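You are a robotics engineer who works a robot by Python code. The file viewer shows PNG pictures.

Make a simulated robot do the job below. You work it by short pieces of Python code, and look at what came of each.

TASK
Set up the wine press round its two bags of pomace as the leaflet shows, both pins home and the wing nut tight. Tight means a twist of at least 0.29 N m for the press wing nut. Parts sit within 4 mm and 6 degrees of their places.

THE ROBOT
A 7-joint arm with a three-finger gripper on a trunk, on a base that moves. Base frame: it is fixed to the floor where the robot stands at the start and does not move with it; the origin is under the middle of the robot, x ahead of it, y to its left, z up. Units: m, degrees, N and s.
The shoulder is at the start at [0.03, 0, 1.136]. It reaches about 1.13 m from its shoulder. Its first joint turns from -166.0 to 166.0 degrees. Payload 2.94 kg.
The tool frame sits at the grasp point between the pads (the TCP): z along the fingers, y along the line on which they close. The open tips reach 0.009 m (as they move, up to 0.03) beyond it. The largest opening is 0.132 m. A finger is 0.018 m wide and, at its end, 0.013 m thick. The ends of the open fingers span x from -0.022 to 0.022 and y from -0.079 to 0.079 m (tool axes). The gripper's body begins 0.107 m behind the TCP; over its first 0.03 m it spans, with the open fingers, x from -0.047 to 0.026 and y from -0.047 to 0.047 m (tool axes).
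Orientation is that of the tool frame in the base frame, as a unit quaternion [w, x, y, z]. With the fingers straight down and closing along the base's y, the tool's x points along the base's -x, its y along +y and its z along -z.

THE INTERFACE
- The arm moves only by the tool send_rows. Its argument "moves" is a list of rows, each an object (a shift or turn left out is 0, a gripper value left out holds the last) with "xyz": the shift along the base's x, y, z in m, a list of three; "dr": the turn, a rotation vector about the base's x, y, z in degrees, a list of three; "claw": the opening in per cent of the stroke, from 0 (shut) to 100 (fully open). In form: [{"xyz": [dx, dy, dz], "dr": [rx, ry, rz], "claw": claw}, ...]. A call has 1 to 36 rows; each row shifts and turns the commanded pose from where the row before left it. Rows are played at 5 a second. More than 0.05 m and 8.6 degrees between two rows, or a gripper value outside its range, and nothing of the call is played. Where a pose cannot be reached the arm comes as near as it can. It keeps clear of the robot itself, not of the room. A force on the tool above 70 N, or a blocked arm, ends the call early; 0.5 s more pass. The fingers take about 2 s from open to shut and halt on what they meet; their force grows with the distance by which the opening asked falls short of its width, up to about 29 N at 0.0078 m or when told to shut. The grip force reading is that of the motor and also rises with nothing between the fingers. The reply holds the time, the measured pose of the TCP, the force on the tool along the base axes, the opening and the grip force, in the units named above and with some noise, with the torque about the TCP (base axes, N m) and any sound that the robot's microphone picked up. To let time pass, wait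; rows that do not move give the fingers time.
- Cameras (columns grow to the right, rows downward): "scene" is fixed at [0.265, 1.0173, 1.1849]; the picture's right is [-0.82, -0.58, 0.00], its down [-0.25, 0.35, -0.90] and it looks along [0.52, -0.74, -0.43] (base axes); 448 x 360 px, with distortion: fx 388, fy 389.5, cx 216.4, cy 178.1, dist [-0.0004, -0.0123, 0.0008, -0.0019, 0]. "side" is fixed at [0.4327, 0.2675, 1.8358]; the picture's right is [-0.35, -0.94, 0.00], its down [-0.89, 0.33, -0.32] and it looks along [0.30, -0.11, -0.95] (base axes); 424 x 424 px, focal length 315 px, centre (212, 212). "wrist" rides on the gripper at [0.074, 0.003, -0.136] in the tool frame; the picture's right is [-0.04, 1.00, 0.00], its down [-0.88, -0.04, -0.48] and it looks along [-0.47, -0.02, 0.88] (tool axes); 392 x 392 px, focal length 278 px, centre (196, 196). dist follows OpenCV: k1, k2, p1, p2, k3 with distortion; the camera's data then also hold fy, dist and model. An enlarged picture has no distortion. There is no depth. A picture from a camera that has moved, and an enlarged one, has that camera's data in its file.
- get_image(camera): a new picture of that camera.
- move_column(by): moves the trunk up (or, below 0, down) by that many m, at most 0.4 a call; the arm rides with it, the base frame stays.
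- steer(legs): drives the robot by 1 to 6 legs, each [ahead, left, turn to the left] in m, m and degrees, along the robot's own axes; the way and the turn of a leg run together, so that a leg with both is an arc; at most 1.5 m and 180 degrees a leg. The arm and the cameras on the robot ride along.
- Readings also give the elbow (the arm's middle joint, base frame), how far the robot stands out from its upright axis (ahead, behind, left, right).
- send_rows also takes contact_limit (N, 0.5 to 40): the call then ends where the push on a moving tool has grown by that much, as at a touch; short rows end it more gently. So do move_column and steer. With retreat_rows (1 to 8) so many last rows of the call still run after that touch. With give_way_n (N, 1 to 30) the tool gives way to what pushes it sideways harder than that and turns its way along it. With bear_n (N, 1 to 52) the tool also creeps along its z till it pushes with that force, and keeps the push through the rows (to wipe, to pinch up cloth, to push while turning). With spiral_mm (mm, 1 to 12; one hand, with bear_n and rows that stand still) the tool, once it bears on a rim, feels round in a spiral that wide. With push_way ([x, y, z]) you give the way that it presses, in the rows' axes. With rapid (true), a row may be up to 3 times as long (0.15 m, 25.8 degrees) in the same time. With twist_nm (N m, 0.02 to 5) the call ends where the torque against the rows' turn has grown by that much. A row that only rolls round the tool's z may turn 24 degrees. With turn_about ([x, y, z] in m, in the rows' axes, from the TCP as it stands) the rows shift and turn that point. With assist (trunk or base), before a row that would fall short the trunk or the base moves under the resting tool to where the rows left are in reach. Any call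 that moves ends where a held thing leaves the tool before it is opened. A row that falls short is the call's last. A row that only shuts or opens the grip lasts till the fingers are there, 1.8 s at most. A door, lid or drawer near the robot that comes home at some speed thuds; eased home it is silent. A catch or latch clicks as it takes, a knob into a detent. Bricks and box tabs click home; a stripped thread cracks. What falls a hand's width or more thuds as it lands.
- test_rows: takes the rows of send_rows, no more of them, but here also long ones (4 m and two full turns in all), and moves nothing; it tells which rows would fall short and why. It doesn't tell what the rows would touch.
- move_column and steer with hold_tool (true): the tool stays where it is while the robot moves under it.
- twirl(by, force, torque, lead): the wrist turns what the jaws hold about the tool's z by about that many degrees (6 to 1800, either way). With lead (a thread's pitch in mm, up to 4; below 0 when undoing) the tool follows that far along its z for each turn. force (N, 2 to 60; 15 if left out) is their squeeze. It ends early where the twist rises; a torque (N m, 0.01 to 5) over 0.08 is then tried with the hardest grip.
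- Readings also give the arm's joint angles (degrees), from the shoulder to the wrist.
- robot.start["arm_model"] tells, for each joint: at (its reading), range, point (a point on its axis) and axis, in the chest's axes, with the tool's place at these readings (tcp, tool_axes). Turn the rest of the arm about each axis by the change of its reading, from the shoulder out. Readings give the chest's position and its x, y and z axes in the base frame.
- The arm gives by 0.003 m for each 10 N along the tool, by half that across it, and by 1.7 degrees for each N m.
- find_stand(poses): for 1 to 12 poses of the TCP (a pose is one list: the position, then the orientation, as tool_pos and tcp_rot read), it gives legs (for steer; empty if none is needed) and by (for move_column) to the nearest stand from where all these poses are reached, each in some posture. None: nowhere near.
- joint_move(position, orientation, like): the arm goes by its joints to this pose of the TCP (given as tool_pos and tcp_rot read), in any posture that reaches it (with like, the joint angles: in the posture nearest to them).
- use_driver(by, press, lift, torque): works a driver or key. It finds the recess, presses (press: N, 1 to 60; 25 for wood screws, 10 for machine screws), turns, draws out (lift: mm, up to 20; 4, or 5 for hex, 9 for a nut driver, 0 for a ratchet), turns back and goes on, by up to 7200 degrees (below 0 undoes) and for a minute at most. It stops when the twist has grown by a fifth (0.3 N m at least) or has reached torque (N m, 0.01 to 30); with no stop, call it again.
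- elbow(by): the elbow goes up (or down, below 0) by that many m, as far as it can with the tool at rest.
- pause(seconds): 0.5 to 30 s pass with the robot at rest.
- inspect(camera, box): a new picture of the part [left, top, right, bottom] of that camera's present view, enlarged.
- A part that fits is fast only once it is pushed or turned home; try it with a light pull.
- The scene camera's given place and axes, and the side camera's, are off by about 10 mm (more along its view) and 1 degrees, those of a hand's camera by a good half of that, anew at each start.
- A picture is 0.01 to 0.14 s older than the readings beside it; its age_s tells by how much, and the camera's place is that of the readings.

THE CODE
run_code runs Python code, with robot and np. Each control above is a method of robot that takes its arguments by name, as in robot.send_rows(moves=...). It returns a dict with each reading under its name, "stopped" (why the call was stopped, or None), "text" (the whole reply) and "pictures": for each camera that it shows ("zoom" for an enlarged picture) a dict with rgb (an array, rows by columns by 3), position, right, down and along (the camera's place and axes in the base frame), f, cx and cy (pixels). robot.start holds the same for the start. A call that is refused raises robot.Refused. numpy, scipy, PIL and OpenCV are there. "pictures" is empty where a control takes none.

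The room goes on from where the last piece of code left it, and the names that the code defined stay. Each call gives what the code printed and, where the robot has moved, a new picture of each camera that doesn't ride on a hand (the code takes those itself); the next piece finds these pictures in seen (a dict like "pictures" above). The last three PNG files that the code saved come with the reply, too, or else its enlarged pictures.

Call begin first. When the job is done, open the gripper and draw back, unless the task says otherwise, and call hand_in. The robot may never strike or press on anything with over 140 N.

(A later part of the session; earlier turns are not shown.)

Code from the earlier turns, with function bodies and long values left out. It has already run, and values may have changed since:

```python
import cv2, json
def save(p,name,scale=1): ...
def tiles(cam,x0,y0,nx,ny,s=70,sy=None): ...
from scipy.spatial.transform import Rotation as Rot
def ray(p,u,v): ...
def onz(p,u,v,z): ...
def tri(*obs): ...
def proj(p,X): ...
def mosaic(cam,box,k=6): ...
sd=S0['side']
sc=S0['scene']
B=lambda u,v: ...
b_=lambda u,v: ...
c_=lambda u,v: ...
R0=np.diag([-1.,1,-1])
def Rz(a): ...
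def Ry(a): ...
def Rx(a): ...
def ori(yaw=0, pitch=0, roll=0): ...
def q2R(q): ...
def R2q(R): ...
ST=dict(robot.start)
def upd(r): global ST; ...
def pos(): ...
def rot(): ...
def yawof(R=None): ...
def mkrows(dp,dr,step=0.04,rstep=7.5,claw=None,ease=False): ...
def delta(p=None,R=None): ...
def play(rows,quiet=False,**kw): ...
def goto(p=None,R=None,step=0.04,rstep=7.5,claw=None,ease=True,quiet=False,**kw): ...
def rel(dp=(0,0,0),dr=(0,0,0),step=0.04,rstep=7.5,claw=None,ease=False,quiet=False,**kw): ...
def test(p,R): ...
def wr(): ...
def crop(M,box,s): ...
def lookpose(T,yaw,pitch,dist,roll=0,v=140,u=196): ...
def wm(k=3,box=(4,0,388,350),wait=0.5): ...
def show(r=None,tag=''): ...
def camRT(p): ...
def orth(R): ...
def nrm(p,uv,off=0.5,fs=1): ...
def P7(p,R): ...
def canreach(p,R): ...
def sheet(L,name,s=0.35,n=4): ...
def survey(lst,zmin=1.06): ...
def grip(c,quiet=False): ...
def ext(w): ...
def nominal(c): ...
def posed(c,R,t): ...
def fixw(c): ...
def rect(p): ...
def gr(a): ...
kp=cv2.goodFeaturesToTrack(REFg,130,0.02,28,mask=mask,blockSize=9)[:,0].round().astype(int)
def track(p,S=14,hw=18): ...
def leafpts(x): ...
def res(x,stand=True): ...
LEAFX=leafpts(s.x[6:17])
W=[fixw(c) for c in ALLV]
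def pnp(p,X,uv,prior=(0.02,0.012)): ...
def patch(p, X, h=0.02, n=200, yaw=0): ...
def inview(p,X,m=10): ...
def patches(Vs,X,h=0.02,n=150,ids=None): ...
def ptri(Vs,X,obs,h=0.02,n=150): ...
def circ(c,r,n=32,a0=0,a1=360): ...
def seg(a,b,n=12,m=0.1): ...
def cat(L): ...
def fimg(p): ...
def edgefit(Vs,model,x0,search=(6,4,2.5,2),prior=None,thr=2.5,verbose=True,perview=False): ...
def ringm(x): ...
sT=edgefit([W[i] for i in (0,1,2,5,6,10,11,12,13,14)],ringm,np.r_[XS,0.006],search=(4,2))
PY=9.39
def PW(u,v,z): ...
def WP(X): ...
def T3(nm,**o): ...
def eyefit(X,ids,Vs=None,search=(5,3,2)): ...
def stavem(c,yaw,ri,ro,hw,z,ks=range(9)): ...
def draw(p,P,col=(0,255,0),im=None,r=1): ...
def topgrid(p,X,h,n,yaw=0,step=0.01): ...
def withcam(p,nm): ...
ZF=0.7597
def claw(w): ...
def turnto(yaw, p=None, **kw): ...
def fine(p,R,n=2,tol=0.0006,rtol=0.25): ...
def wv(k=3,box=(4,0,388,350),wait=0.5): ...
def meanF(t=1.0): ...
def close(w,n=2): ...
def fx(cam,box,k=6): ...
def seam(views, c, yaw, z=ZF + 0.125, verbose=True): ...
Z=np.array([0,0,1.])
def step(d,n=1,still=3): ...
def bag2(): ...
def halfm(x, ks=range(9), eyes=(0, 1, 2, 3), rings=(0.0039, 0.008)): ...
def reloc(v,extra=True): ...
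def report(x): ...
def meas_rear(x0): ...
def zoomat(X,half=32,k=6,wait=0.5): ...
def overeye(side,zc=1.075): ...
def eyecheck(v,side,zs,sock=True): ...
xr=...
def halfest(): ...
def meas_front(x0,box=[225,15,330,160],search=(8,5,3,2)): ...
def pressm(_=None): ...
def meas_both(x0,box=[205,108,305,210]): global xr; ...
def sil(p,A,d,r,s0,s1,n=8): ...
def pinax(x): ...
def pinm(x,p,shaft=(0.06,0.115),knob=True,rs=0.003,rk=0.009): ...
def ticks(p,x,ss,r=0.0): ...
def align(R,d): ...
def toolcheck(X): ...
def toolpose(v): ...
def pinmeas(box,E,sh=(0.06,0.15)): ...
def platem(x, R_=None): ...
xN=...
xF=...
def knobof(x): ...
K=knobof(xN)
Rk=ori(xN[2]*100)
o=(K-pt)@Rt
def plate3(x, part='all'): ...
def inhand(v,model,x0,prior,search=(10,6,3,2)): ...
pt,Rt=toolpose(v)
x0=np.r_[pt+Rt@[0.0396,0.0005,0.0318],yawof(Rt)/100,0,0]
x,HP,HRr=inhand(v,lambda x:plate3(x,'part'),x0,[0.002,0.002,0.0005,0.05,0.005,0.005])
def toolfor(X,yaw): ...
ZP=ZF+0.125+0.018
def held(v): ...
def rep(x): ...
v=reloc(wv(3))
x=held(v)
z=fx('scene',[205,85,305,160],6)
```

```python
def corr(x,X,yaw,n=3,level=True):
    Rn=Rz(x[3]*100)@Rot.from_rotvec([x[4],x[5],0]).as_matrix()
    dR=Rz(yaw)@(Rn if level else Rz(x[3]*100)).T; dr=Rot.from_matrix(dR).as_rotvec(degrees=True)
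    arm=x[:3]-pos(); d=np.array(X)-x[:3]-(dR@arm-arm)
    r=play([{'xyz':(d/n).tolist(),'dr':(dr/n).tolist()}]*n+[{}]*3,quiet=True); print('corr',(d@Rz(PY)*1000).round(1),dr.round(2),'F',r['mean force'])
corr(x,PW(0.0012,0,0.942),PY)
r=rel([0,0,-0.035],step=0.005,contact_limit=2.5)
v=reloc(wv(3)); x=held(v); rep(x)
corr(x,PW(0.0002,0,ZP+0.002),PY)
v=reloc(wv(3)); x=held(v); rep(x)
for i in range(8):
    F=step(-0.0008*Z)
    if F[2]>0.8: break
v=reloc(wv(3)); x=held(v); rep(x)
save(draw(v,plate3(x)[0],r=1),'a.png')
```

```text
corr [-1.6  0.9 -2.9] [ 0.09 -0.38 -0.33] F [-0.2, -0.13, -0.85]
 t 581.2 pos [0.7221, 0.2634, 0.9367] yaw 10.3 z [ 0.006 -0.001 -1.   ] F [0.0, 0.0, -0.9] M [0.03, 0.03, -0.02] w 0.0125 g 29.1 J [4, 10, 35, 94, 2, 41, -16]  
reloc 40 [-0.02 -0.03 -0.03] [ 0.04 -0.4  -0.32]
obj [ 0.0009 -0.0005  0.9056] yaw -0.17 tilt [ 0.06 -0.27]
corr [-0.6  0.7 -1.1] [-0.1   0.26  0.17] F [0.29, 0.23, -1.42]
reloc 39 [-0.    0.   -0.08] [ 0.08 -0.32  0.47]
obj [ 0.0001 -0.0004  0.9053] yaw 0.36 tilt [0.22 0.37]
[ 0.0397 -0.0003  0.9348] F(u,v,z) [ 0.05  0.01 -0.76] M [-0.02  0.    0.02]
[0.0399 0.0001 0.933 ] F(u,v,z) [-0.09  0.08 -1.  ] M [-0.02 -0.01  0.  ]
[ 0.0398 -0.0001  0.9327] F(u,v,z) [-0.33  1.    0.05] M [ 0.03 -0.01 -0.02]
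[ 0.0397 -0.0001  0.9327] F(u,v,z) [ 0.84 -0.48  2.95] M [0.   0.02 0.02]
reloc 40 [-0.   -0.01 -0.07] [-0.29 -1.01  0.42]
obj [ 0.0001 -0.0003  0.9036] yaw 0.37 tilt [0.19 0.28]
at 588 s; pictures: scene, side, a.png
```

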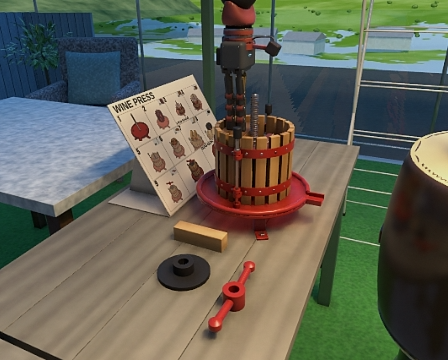

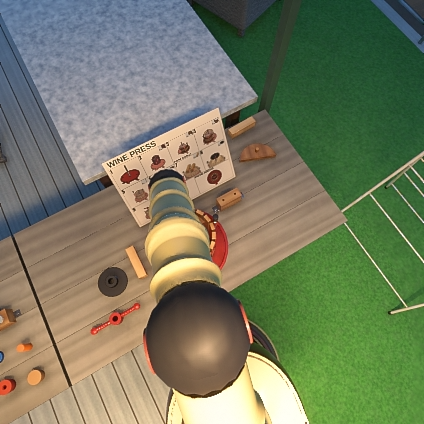

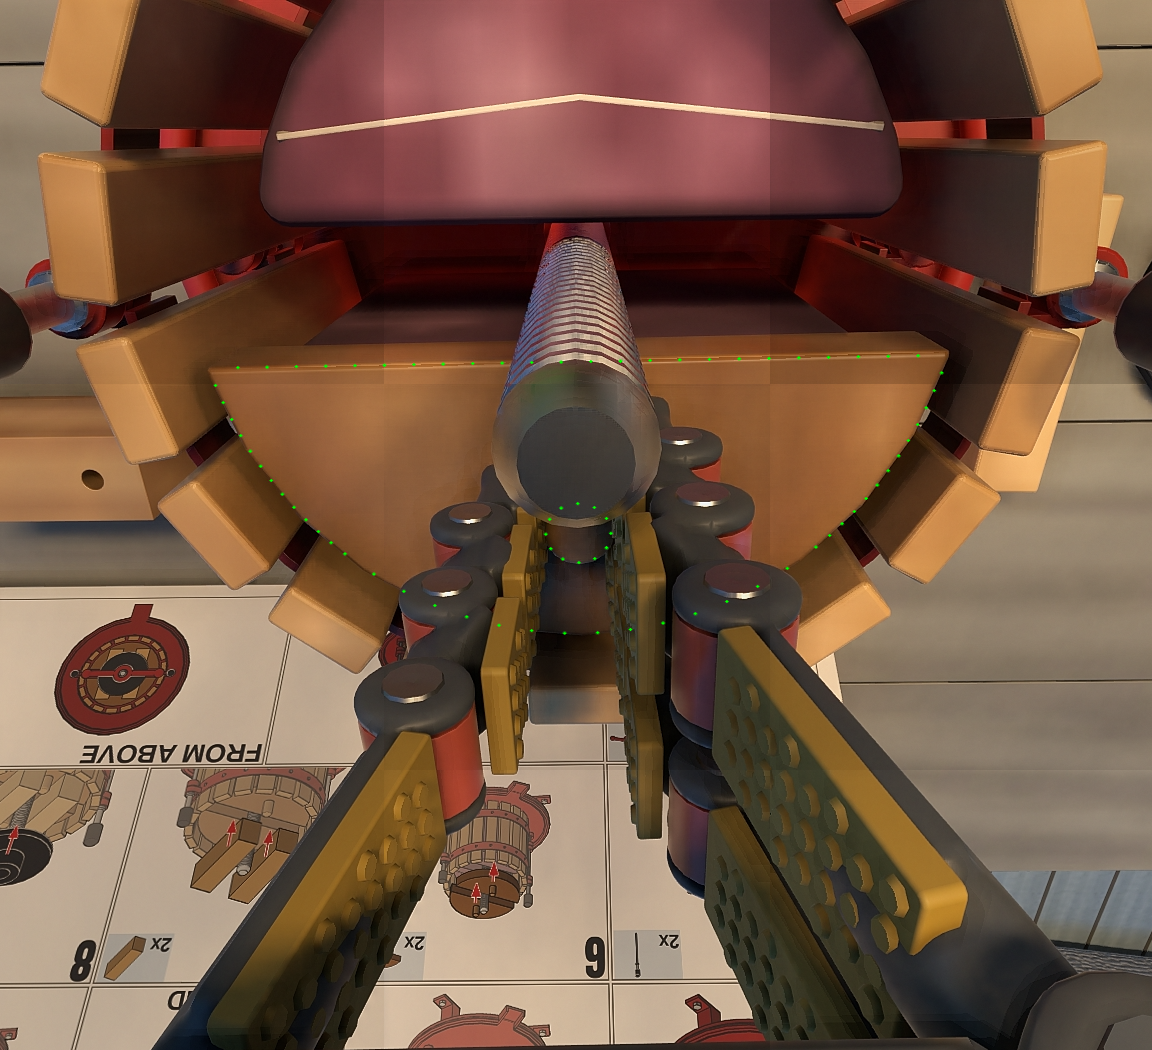

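```python
step(0.0004*Z)
close(0.022)
rel([0,0,0.03],step=0.008); rel([0,0,0.10],step=0.03)
v=reloc(wv(3)); xp1=edgefit([v],lambda x:plate3(x,'part'),np.r_[PW(0,0,ZP),PY/100,0,0],prior=[.003,.003,1e-5,.05,1e-5,1e-5]); rep(xp1)
save(draw(v,plate3(xp1)[0],r=1),'a.png')
sdf=withcam(sd,'side'); scf=withcam(sc,'scene')
print('rack foot',onz(sdf,392,312,0),'leg foot',onz(scf,324,304,0),onz(scf,330,305,0))
for uv in ((378,245),(384,290),(392,180),(400,155)):
    o,dd=ray(scf,*uv); c=np.array([0.1714,0.284]); t=((c-o[:2])@dd[:2])/(dd[:2]@dd[:2]); P=o+t*dd; print('trunk r',np.linalg.norm(P[:2]-c).round(3),'z',P[2].round(2))
```

```text
[0.0395 0.0002 0.9327] F(u,v,z) [ 0.61 -0.64  1.36] M [-0.01 -0.03 -0.01]
 t 589.7 pos [0.7215, 0.2635, 0.9327] yaw 10.8 z [-0.002 -0.    -1.   ] F [-1.0, 0.6, 3.4] M [0.0, -0.02, 0.03] w 0.0212 g 0.0 J [4, 10, 35, 94, 2, 41, -16]  ['mean force: [-0.56, -0.33, 3.03]']
 t 590.9 pos [0.7209, 0.2619, 0.9642] yaw 10.9 z [-0.002 -0.    -1.   ] F [-1.0, -0.3, -0.5] M [-0.01, 0.02, 0.0] w 0.0217 g 0.0 J [4, 8, 34, 94, 1, 44, -16]  
 t 592.3 pos [0.7206, 0.2636, 1.0624] yaw 10.8 z [-0.004 -0.002 -1.   ] F [-0.3, 0.4, 0.0] M [-0.01, -0.01, 0.01] w 0.0217 g 0.1 J [4, 4, 28, 93, 1, 56, -16]  
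reloc 74 [ 0.04 -0.03  0.01] [ 0.81 -0.44 -0.21]
fit [ 0.6817  0.2569  0.9027  0.0972 -0.     -0.    ] n 51 med px 0.27
obj [-0.0004  0.0003  0.9027] yaw 0.33 tilt [-0. -0.]
rack foot [ 0.105  -0.7003  0.    ] leg foot [ 0.6162 -0.287   0.    ] [ 0.5929 -0.2952  0.    ]
trunk r 0.197 z 0.74
trunk r 0.17 z 0.63
trunk r 0.195 z 0.88
trunk r 0.189 z 0.93
at 593 s; pictures: scene, side, a.png
```

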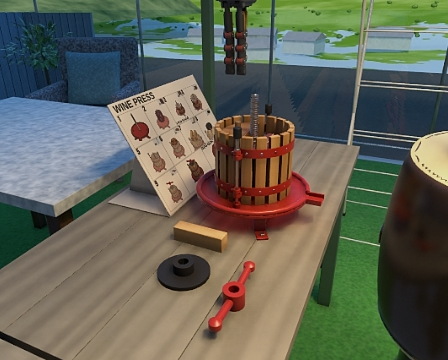

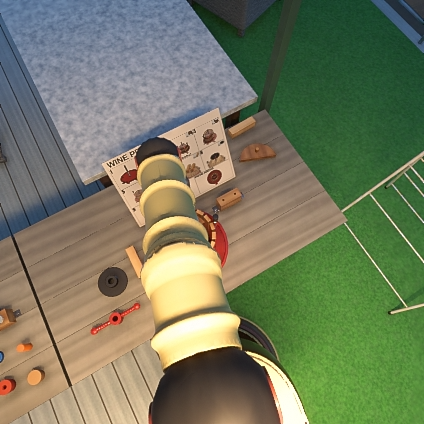

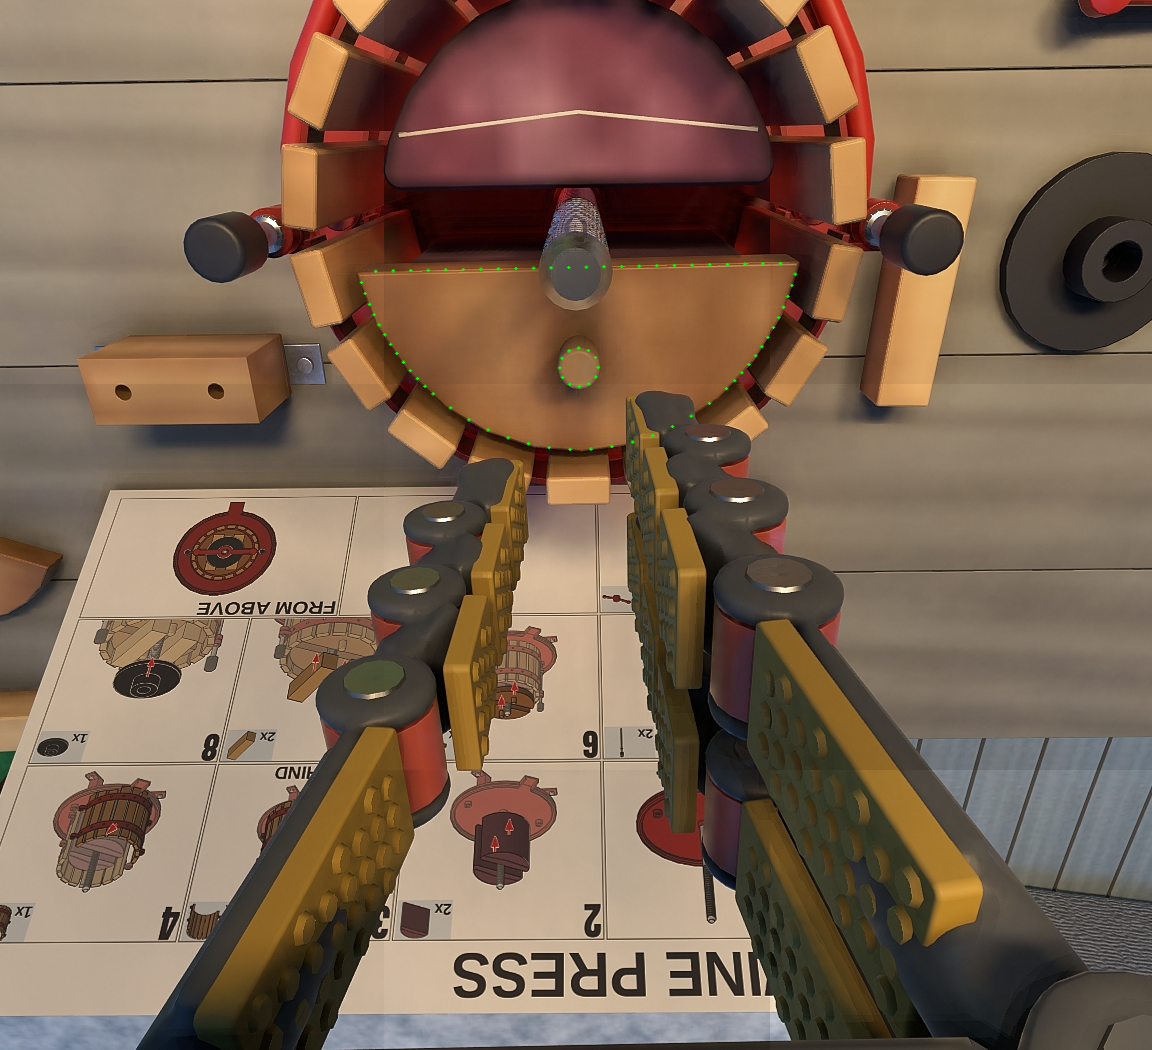

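```python
rel([0,0,0.04],quiet=True)
r=upd(robot.steer(legs=[[0.098,-0.334,0]])); print(r['robot x, y, heading'],r['stopped'],r['stands out'])
K=knobof(xF); Rk=ori(xF[2]*100)
canreach([1.093,-0.117,0.75],ori(-80))
goto([K[0],K[1],1.0],Rk,claw=claw(0.026))
goto([K[0],K[1],0.785],Rk,step=0.03)
v,pt,Rt=toolcheck(K); save(draw(v,platem(xF)[0],r=1),'a.png')
```

```text
[0.2707, -0.0549, -0.5] None [0.605, 0.294, 0.285, 0.27]
 t 599.3 pos [0.9645, -0.1292, 1.003] yaw -10.8 z [ 0.002 -0.    -1.   ] F [0.3, -0.3, -0.2] M [0.01, 0.02, 0.01] w 0.0258 g 0.1 J [7, 25, 25, 73, 0, 57, 4]  
 t 601.9 pos [0.9675, -0.1325, 0.7849] yaw -10.8 z [ 0.  0. -1.] F [0.5, -0.6, 0.4] M [0.0, -0.02, 0.02] w 0.0258 g 0.1 J [7, 40, 32, 69, 0, 40, 4]  
in tool frame mm [ 0.2  0.4 46.2]
at 602 s; pictures: scene, side, a.png
```

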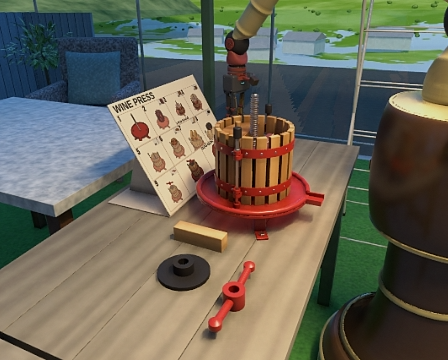

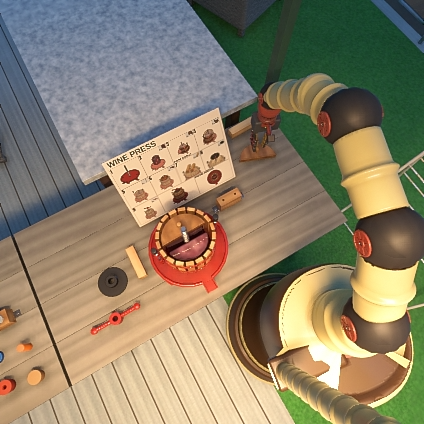

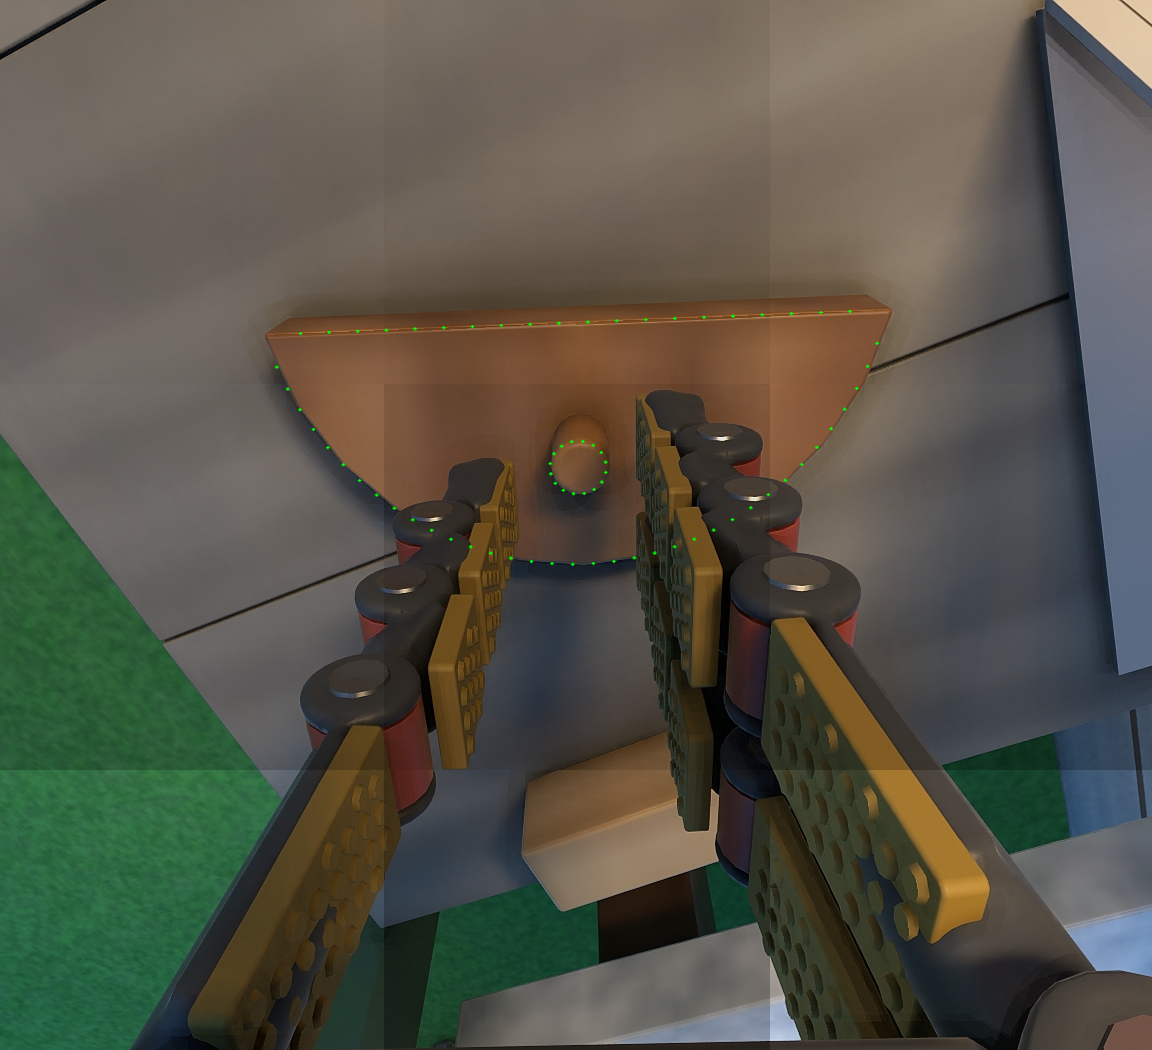

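```python
o=(K-pt)@Rt
close(0.022,0)
rel(Rt@(o-[0,0.0003,0.0136]),step=0.01,ease=True)
close(0.017,1); close(0.0); print(meanF(0.5),ST['moment'])
rel([0,0,0.03],step=0.008); print(meanF(1),ST['moment'])
goto([0.93,-0.13,1.07],step=0.035,quiet=True)
turnto(140,PW(-0.04,-0.2,1.07))
turnto(PY+180,PW(-0.06,-0.02,1.07))
v=reloc(wv(3)); pt,Rt=toolpose(v)
x0=np.r_[pt+Rt@[0.0396,0.0005,0.0330],yawof(Rt)/100,0,0]
x,HP,HRr=inhand(v,lambda x:plate3(x,'part'),x0,[0.002,0.002,0.0005,0.05,0.005,0.005],search=(14,8,4,2)); print(HP,Rot.from_matrix(R0@HRr).as_rotvec(degrees=True))
save(draw(v,plate3(x)[0],r=1),'a.png'); z=fx('scene',[240,30,330,110],6); save(draw(z,plate3(x)[0],r=0.6),'b.png',2)
```

```text
t 603.3 pos [0.9663, -0.1315, 0.7842] yaw -10.8 z [-0.002  0.    -1.   ] F [-0.7, -0.5, -0.3] M [-0.01, 0.0, -0.01] w 0.0215 g 0.1 J [7, 40, 32, 68, 0, 40, 4]  ['mean force: [-0.03, -0.18, 0.15]']
 t 605.1 pos [0.9669, -0.1306, 0.7523] yaw -10.8 z [-0.002  0.    -1.   ] F [0.3, 0.8, 0.0] M [0.02, -0.01, 0.0] w 0.0215 g 0.1 J [7, 43, 32, 67, 0, 38, 4]  
 t 606.6 pos [0.9674, -0.131, 0.7525] yaw -10.7 z [-0.004  0.002 -1.   ] F [0.7, 0.8, 0.5] M [0.06, 0.0, 0.02] w 0.0166 g 0.0 J [7, 43, 32, 67, 0, 38, 4]  ['mean force: [0.27, -0.11, -0.03]']
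 t 607.9 pos [0.967, -0.1309, 0.7518] yaw -10.7 z [-0.008  0.001 -1.   ] F [-0.1, -0.1, 0.0] M [0.0, -0.04, 0.0] w 0.0126 g 29.1 J [7, 43, 32, 67, 0, 38, 4]  ['mean force: [-0.03, -0.09, -0.03]']
[-0.15 -0.01  0.37] [0.01, 0.02, 0.03]
 t 609.6 pos [0.9667, -0.1316, 0.7815] yaw -10.8 z [-0.006 -0.001 -1.   ] F [-0.1, -0.1, -0.7] M [-0.02, -0.02, 0.05] w 0.0126 g 28.8 J [7, 40, 32, 68, 0, 40, 4]  
[ 0.02  0.08 -1.33] [0.01, 0.02, 0.0]
 t 618.3 pos [0.6747, 0.0547, 1.071] yaw 139.8 z [-0.003  0.003 -1.   ] F [-0.9, 0.2, -0.9] M [-0.01, 0.04, 0.01] w 0.0124 g 29.2 J [-16, -16, 31, 113, 0, 52, -124]  
 t 621.2 pos [0.6249, 0.2278, 1.07] yaw -170.2 z [-0.004  0.004 -1.   ] F [0.6, -0.2, -1.5] M [-0.01, -0.01, -0.01] w 0.0124 g 29.3 J [-40, -11, 30, 108, 0, 52, -150]  
no leaflet
fit [ 0.6655  0.232   1.0367 -1.703   0.0001 -0.0464] n 39 med px 0.46
[0.0408 0.0024 0.0328] [ 0.2787 -2.478   0.0573]
at 622 s; pictures: scene, side, a.png, b.png
```

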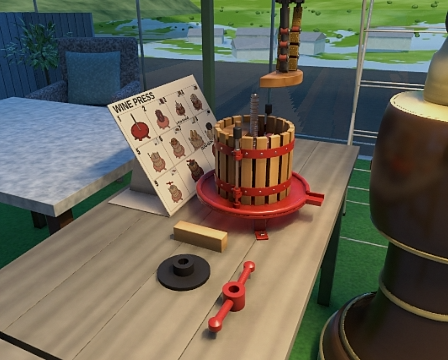

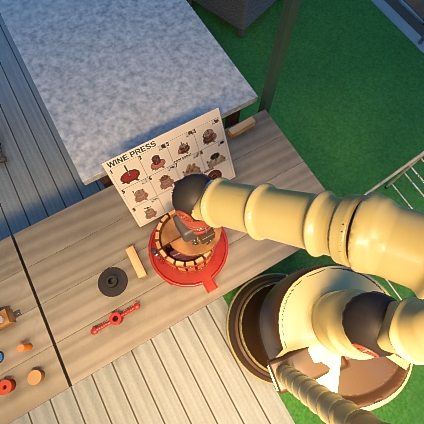

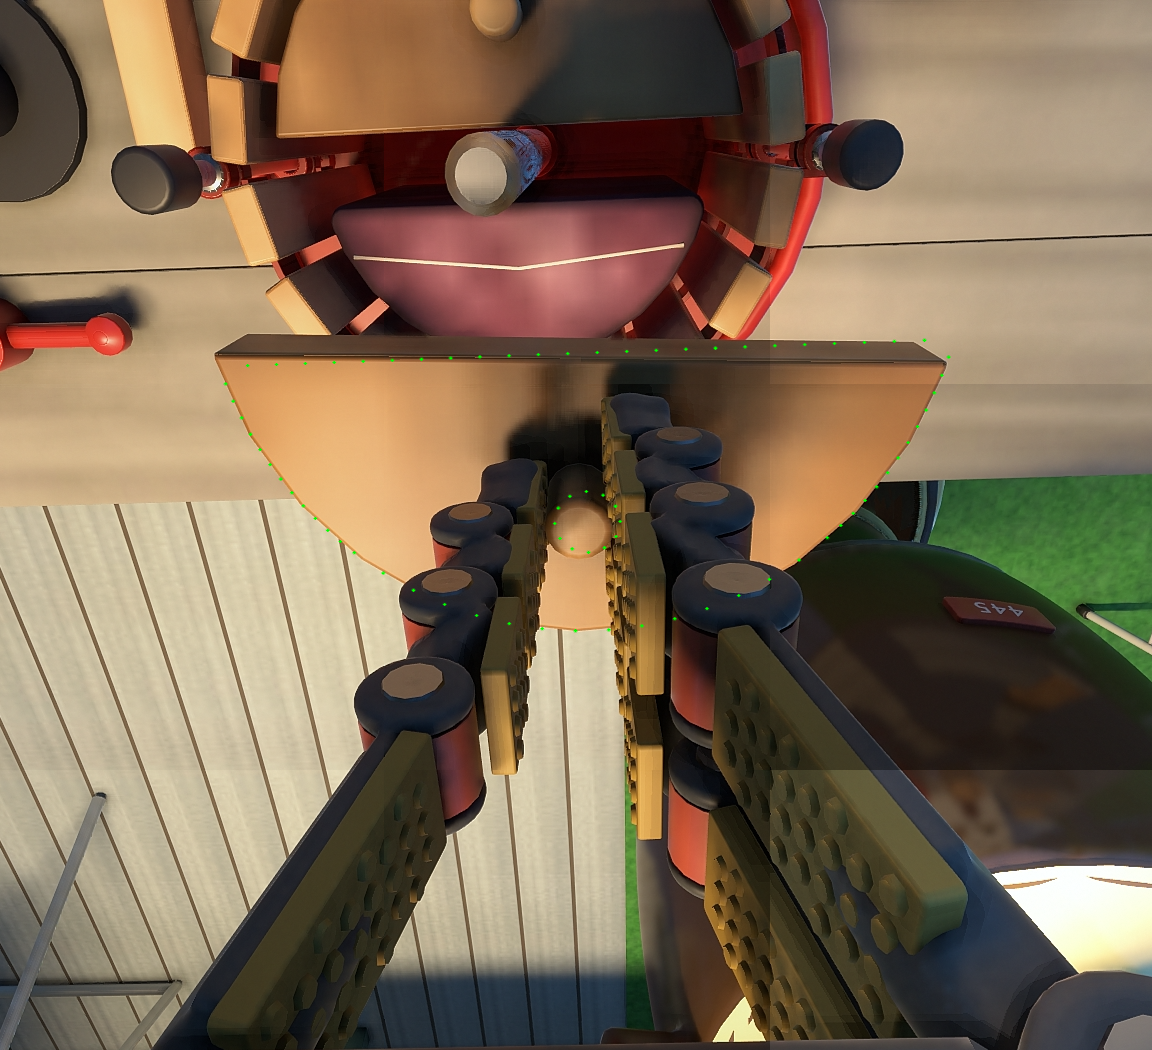

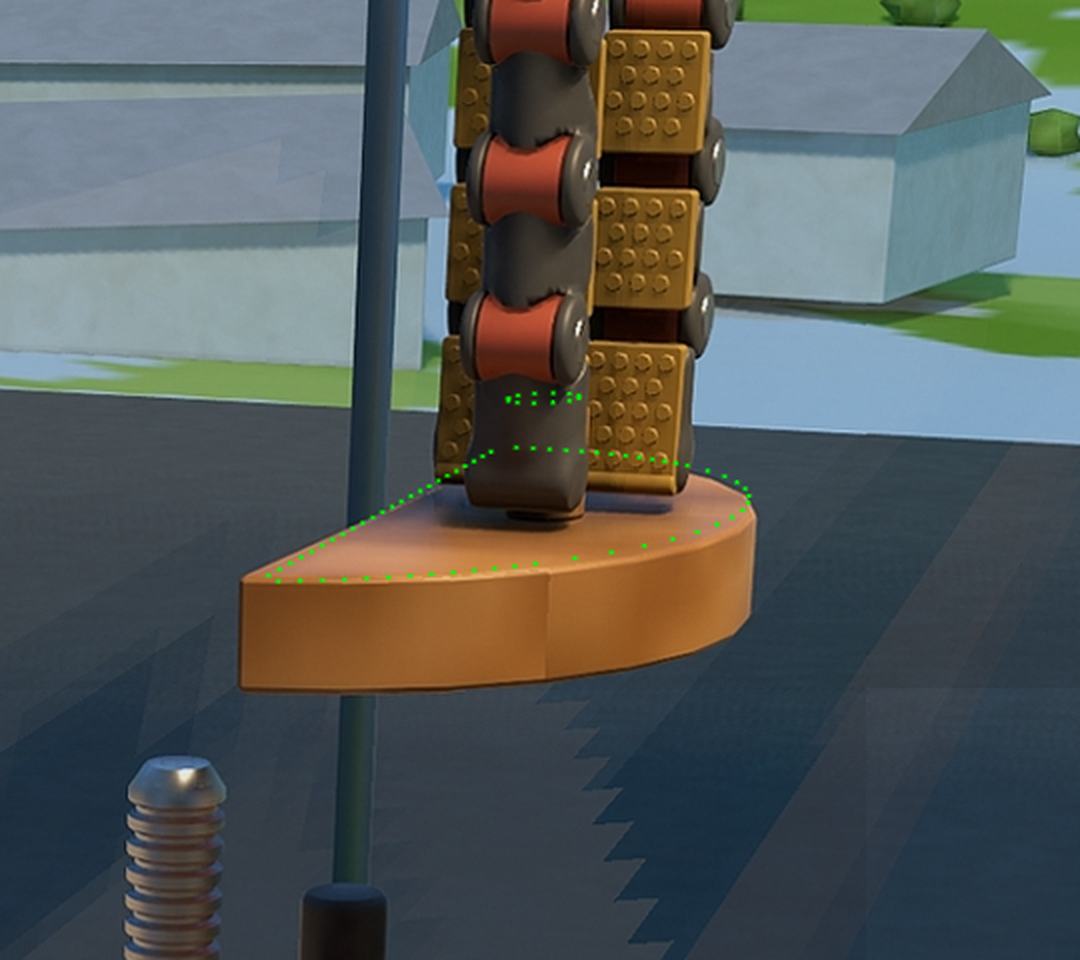

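```python
zt=(pt+Rt@[0,0,0.0335])[2]
c1=onz(v,216,355,zt);c2=onz(v,946,363,zt); print(np.linalg.norm(c1-c2)); dd=c2-c1; yw=np.degrees(np.arctan2(-dd[0],dd[1]))
x0=np.r_[(c1+c2)/2-Rz(yw)@[0.0108,0,0],yw/100,0,0]
x=edgefit([v,z],lambda x,k:plate3(x,'part') if k==0 else cat([(lambda P,T_:(P[:24],T_[:24]))(*plate3(x,'part'))]),x0,search=(4,3,2),prior=[0.002,0.002,0.0005,0.05,0.003,0.003],perview=True)
R=Rz(x[3]*100)@Rot.from_rotvec([x[4],x[5],0]).as_matrix(); HP=(x[:3]-pt)@Rt; HRr=Rt.T@R; print(HP,Rot.from_matrix(R0@HRr).as_rotvec(degrees=True))
save(crop(draw(v,plate3(x)[0],r=1),[180,300,980,660],1.5),'a.png'); save(draw(z,plate3(x)[0],r=0.6),'b.png',1.5)
```

```text
0.1486592354194744
fit [ 0.664   0.2318  1.0369 -1.7276  0.0002  0.0002] n 60 med px 0.31
[0.0393 0.0024 0.0325] [ 0.279   0.1985 -2.3916]
at 622 s; pictures: a.png, b.png
```

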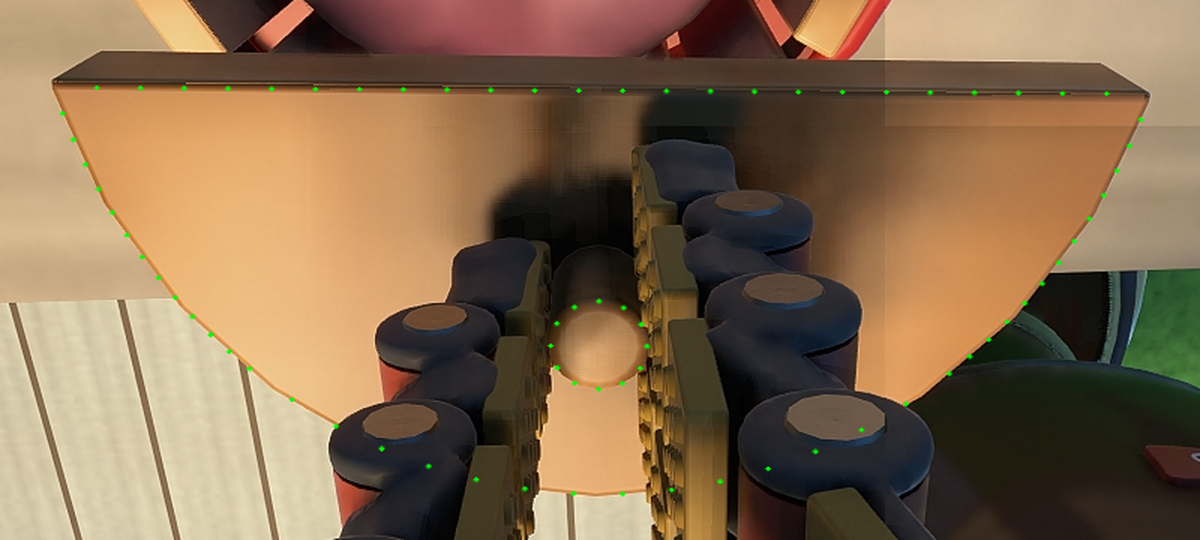

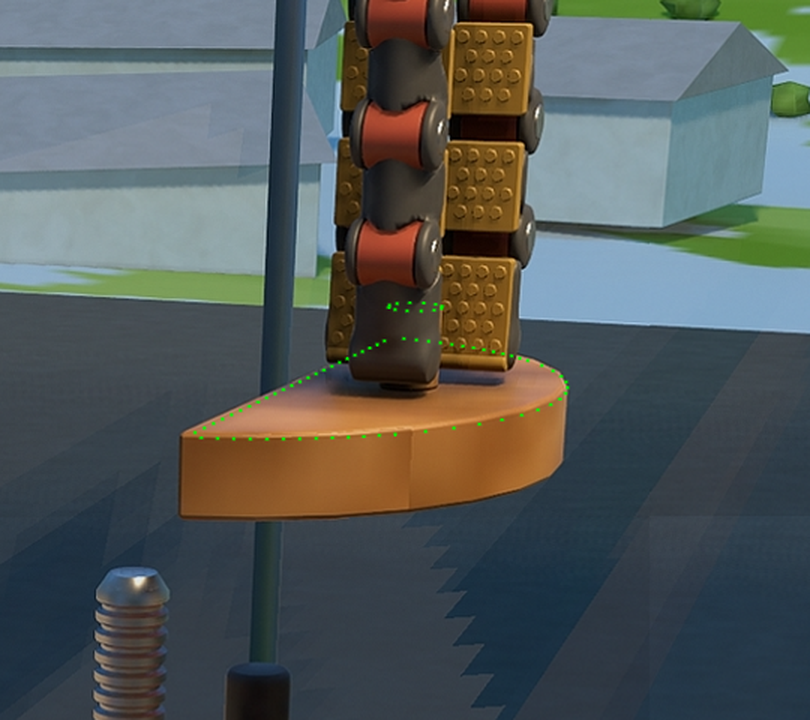

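```python
xf=np.r_[PW(-0.0006,-0.0006,ZF),(PY+180)/100,0,0]
def reloc2(v,rear=range(9),front=range(9),spindle=True):
    L=[stavem(xr[:2],xr[3]*100,0.0802,0.0906,0.0114,ZF+0.159,rear),stavem(xf[:2],xf[3]*100,0.0802,0.0906,0.0114,ZF+0.159,front)]
    if spindle: L.append(circ(sT[:3],0.006,32))
    P,T_=cat(L); c=np.array(v['position'])
    def m(e):
        R=Rot.from_rotvec(e[:3]).as_matrix(); return (P-c-e[3:])@R+c,T_@R
    e=edgefit([v],m,np.zeros(6),search=(8,5,3,2),prior=[0.0005]*3+[0.0004]*3,verbose=False); print('reloc2',np.degrees(e[:3]).round(2),(e[3:]*1000).round(2))
    R,t=camRT(v); return posed(v,Rot.from_rotvec(e[:3]).as_matrix()@R,t+e[3:])
def rep(x): print('obj',WP(x[:3]),'yaw %.2f'%((x[3]*100-PY+90)%360-90),'tilt',np.degrees(x[4:6]).round(2))
goto(*toolfor(PW(-0.012,0,1.03),PY+180),step=0.02)
goto(*toolfor(PW(-0.010,0,0.955),PY+180),step=0.02,contact_limit=3)
goto(*toolfor(PW(-0.003,0,0.944),PY+180),step=0.005,contact_limit=3)
v=reloc2(wv(3),(0,1,2,6,7,8),(0,8)); x=held(v); rep(x)
corr(x,PW(-0.0015,0,0.942),PY+180)
r=rel([0,0,-0.035],step=0.005,contact_limit=2.5)
v=reloc2(wv(3),(0,1,7,8),(0,1,2,6,7,8)); x=held(v); rep(x)
save(draw(v,np.vstack([plate3(x)[0],halfm(xr,eyes=())[0],halfm(xf,eyes=())[0]]),r=1),'a.png')
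```

```text
t 623.4 pos [0.6318, 0.2474, 1.0617] yaw -168.2 z [-0.002 -0.    -1.   ] F [-0.2, 0.1, -0.3] M [-0.01, 0.02, 0.01] w 0.0124 g 29.1 J [-42, -8, 30, 106, 0, 51, -150]  
 t 626.8 pos [0.6337, 0.2493, 0.9885] yaw -168.2 z [-0.006  0.003 -1.   ] F [0.2, -0.6, -0.7] M [0.02, 0.0, -0.03] w 0.0124 g 29.1 J [-42, -4, 35, 106, 1, 42, -151]  
 t 628.4 pos [0.6413, 0.2504, 0.9761] yaw -168.1 z [-0.007  0.007 -1.   ] F [0.2, 0.1, -2.5] M [0.0, 0.03, -0.02] w 0.0124 g 28.7 J [-41, -2, 36, 105, 1, 41, -151]  
reloc2 [0.1  0.06 0.01] [ 0.25 -0.15  0.48]
obj [-0.0021 -0.      0.9442] yaw 180.18 tilt [-0.07 -0.1 ]
corr [ 0.5  0.2 -2.3] [-0.05 -0.11 -0.18] F [0.01, -0.11, -0.66]
 t 632.3 pos [0.6418, 0.2513, 0.9382] yaw -168.5 z [-0.001  0.01  -1.   ] F [-0.4, -0.8, -0.9] M [0.0, 0.04, 0.0] w 0.0124 g 29.5 J [-41, 0, 38, 105, 1, 36, -151]  
reloc2 [0.01 0.01 0.03] [-0.17 -0.66  0.47]
obj [-0.002  -0.0001  0.9065] yaw 179.67 tilt [-0.25  0.24]
at 633 s; pictures: scene, side, a.png
```

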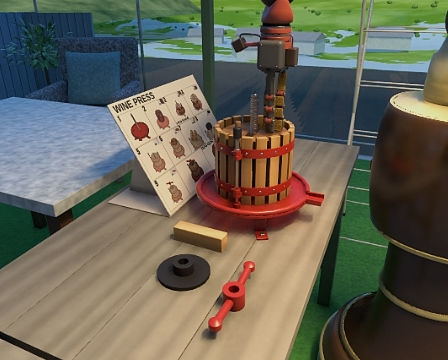

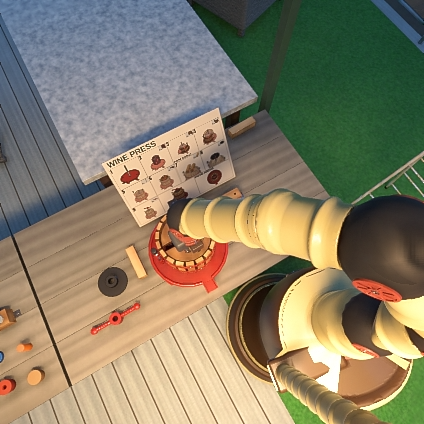

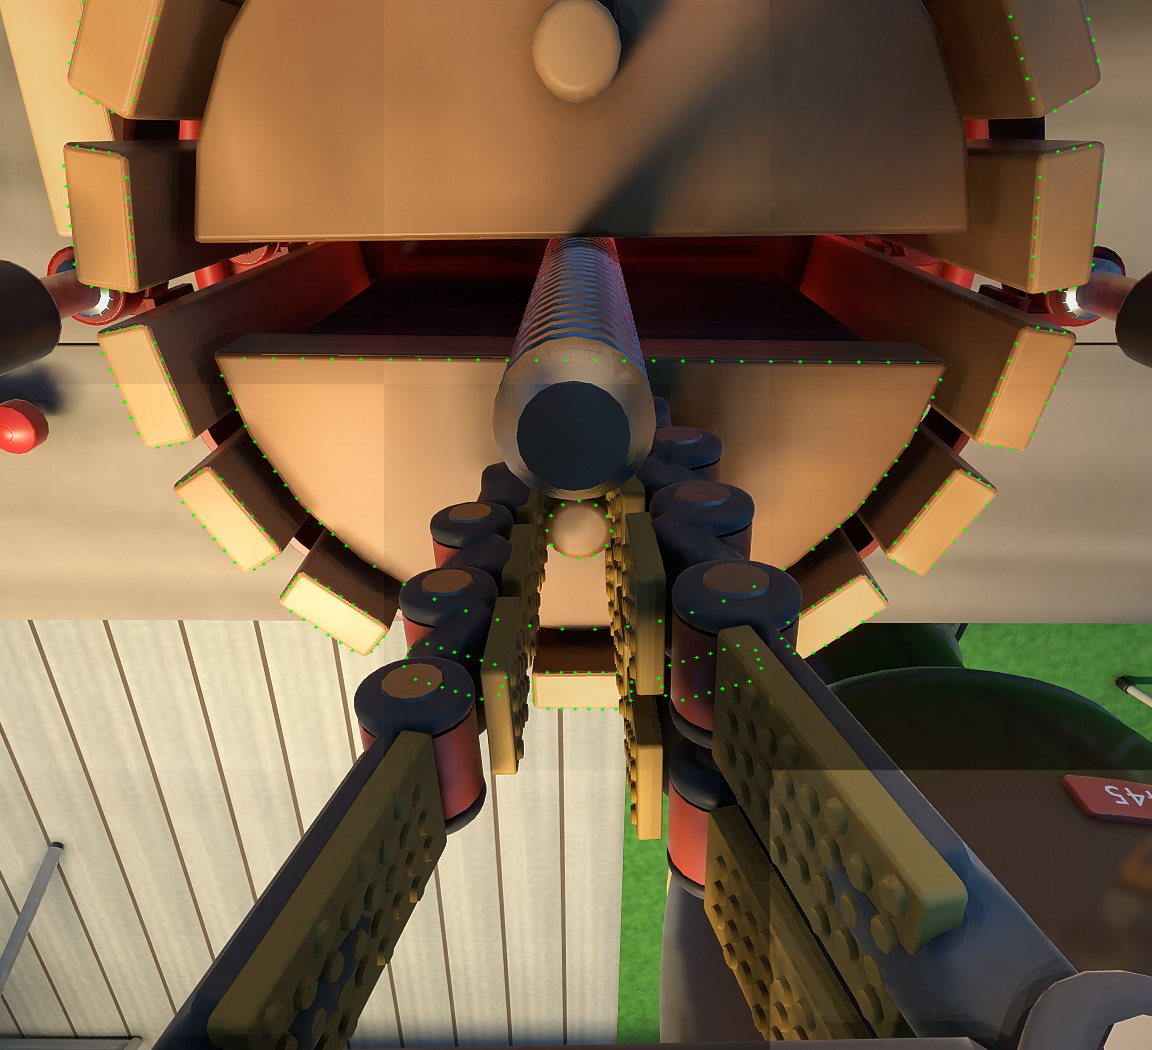

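```python
corr(x,PW(-0.0004,0,ZP+0.0025),PY+180)
v=reloc2(wv(3),(0,1,7,8),(0,1,2,6,7,8)); x=held(v); rep(x)
for i in range(8):
    F=step(-0.0008*Z)
    if F[2]>0.3: break
close(0.022)
rel([0,0,0.03],step=0.008); rel([0,0,0.10],step=0.03)
v=reloc2(wv(3),(0,1,2,6,7,8),(0,1,2,6,7,8)); xp2=edgefit([v],lambda x:plate3(x,'part'),np.r_[PW(0,0,ZP),PY/100+1.8,0,0],prior=[.003,.003,1e-5,.05,1e-5,1e-5]); rep(xp2)
save(draw(v,np.vstack([plate3(xp2)[0],plate3(xp1)[0]]),r=1),'a.png')
# leaflet top view, rectified
Xc=LEAFX.mean(0); Lv=W[8]
def leafpatch(p,u0,v0,w,h,s):
    a=LEAFX; q=np.c_[kp,np.ones(len(kp))]; Mx=np.linalg.lstsq(q,a,rcond=None)[0].T
    K_=np.array([[p['f'],0,p['cx']-0.5],[0,p['f'],p['cy']-0.5],[0,0,1]]);R,t=camRT(p)
    H=K_@R.T@np.stack([Mx[:,0]/s,Mx[:,1]/s,Mx@[u0,v0,1]-t],1)
    return cv2.warpPerspective(p['rgb'],H,(int(w*s),int(h*s)),flags=cv2.INTER_CUBIC|cv2.WARP_INVERSE_MAP)
save(leafpatch(Lv,655,470,160,160,7),'b.png')
```

```text
corr [ 1.7  0.  -1.1] [-0.28  0.19  0.33] F [-0.35, 0.16, -1.45]
reloc2 [0.   0.09 0.  ] [ 0.74 -0.69  0.36]
obj [-0.0002  0.0007  0.9054] yaw 179.97 tilt [0.16 0.01]
[-0.0395  0.0003  0.9365] F(u,v,z) [-0.08 -0.09 -1.16] M [ 0.   -0.04  0.02]
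[-0.0406  0.0012  0.9361] F(u,v,z) [-0.29 -0.08 -0.34] M [-0.03  0.01  0.03]
[-0.0406  0.0012  0.9361] F(u,v,z) [-0.17 -0.23  0.29] M [-0.01 -0.02 -0.01]
[-0.0407  0.0014  0.9359] F(u,v,z) [-1.3  -1.04  4.2 ] M [-0.01 -0.05  0.06]
 t 639.8 pos [0.6422, 0.2512, 0.9357] yaw -168.3 z [-0.004 -0.    -1.   ] F [0.0, 0.3, -0.9] M [-0.01, 0.03, 0.0] w 0.0215 g 0.0 J [-41, 1, 38, 104, 0, 36, -150]  ['mean force: [-0.02, -0.18, -0.37]']
 t 641.0 pos [0.6431, 0.2524, 0.9655] yaw -168.3 z [-0.002 -0.    -1.   ] F [1.1, -0.7, 0.3] M [-0.02, 0.0, -0.01] w 0.0215 g 0.0 J [-41, -1, 36, 105, 0, 40, -150]  
 t 642.3 pos [0.6434, 0.252, 1.0652] yaw -168.3 z [-0.002 -0.    -1.   ] F [-0.6, 0.2, 0.0] M [0.03, 0.01, -0.02] w 0.0215 g 0.1 J [-41, -6, 30, 104, 0, 52, -150]  
reloc2 [0.   0.06 0.01] [ 0.05 -0.52 -0.02]
fit [ 0.682   0.2562  0.9027  1.8859  0.     -0.    ] n 52 med px 0.24
obj [-0.0002 -0.0004  0.9027] yaw 179.20 tilt [ 0. -0.]
at 643 s; pictures: scene, side, a.png, b.png
```

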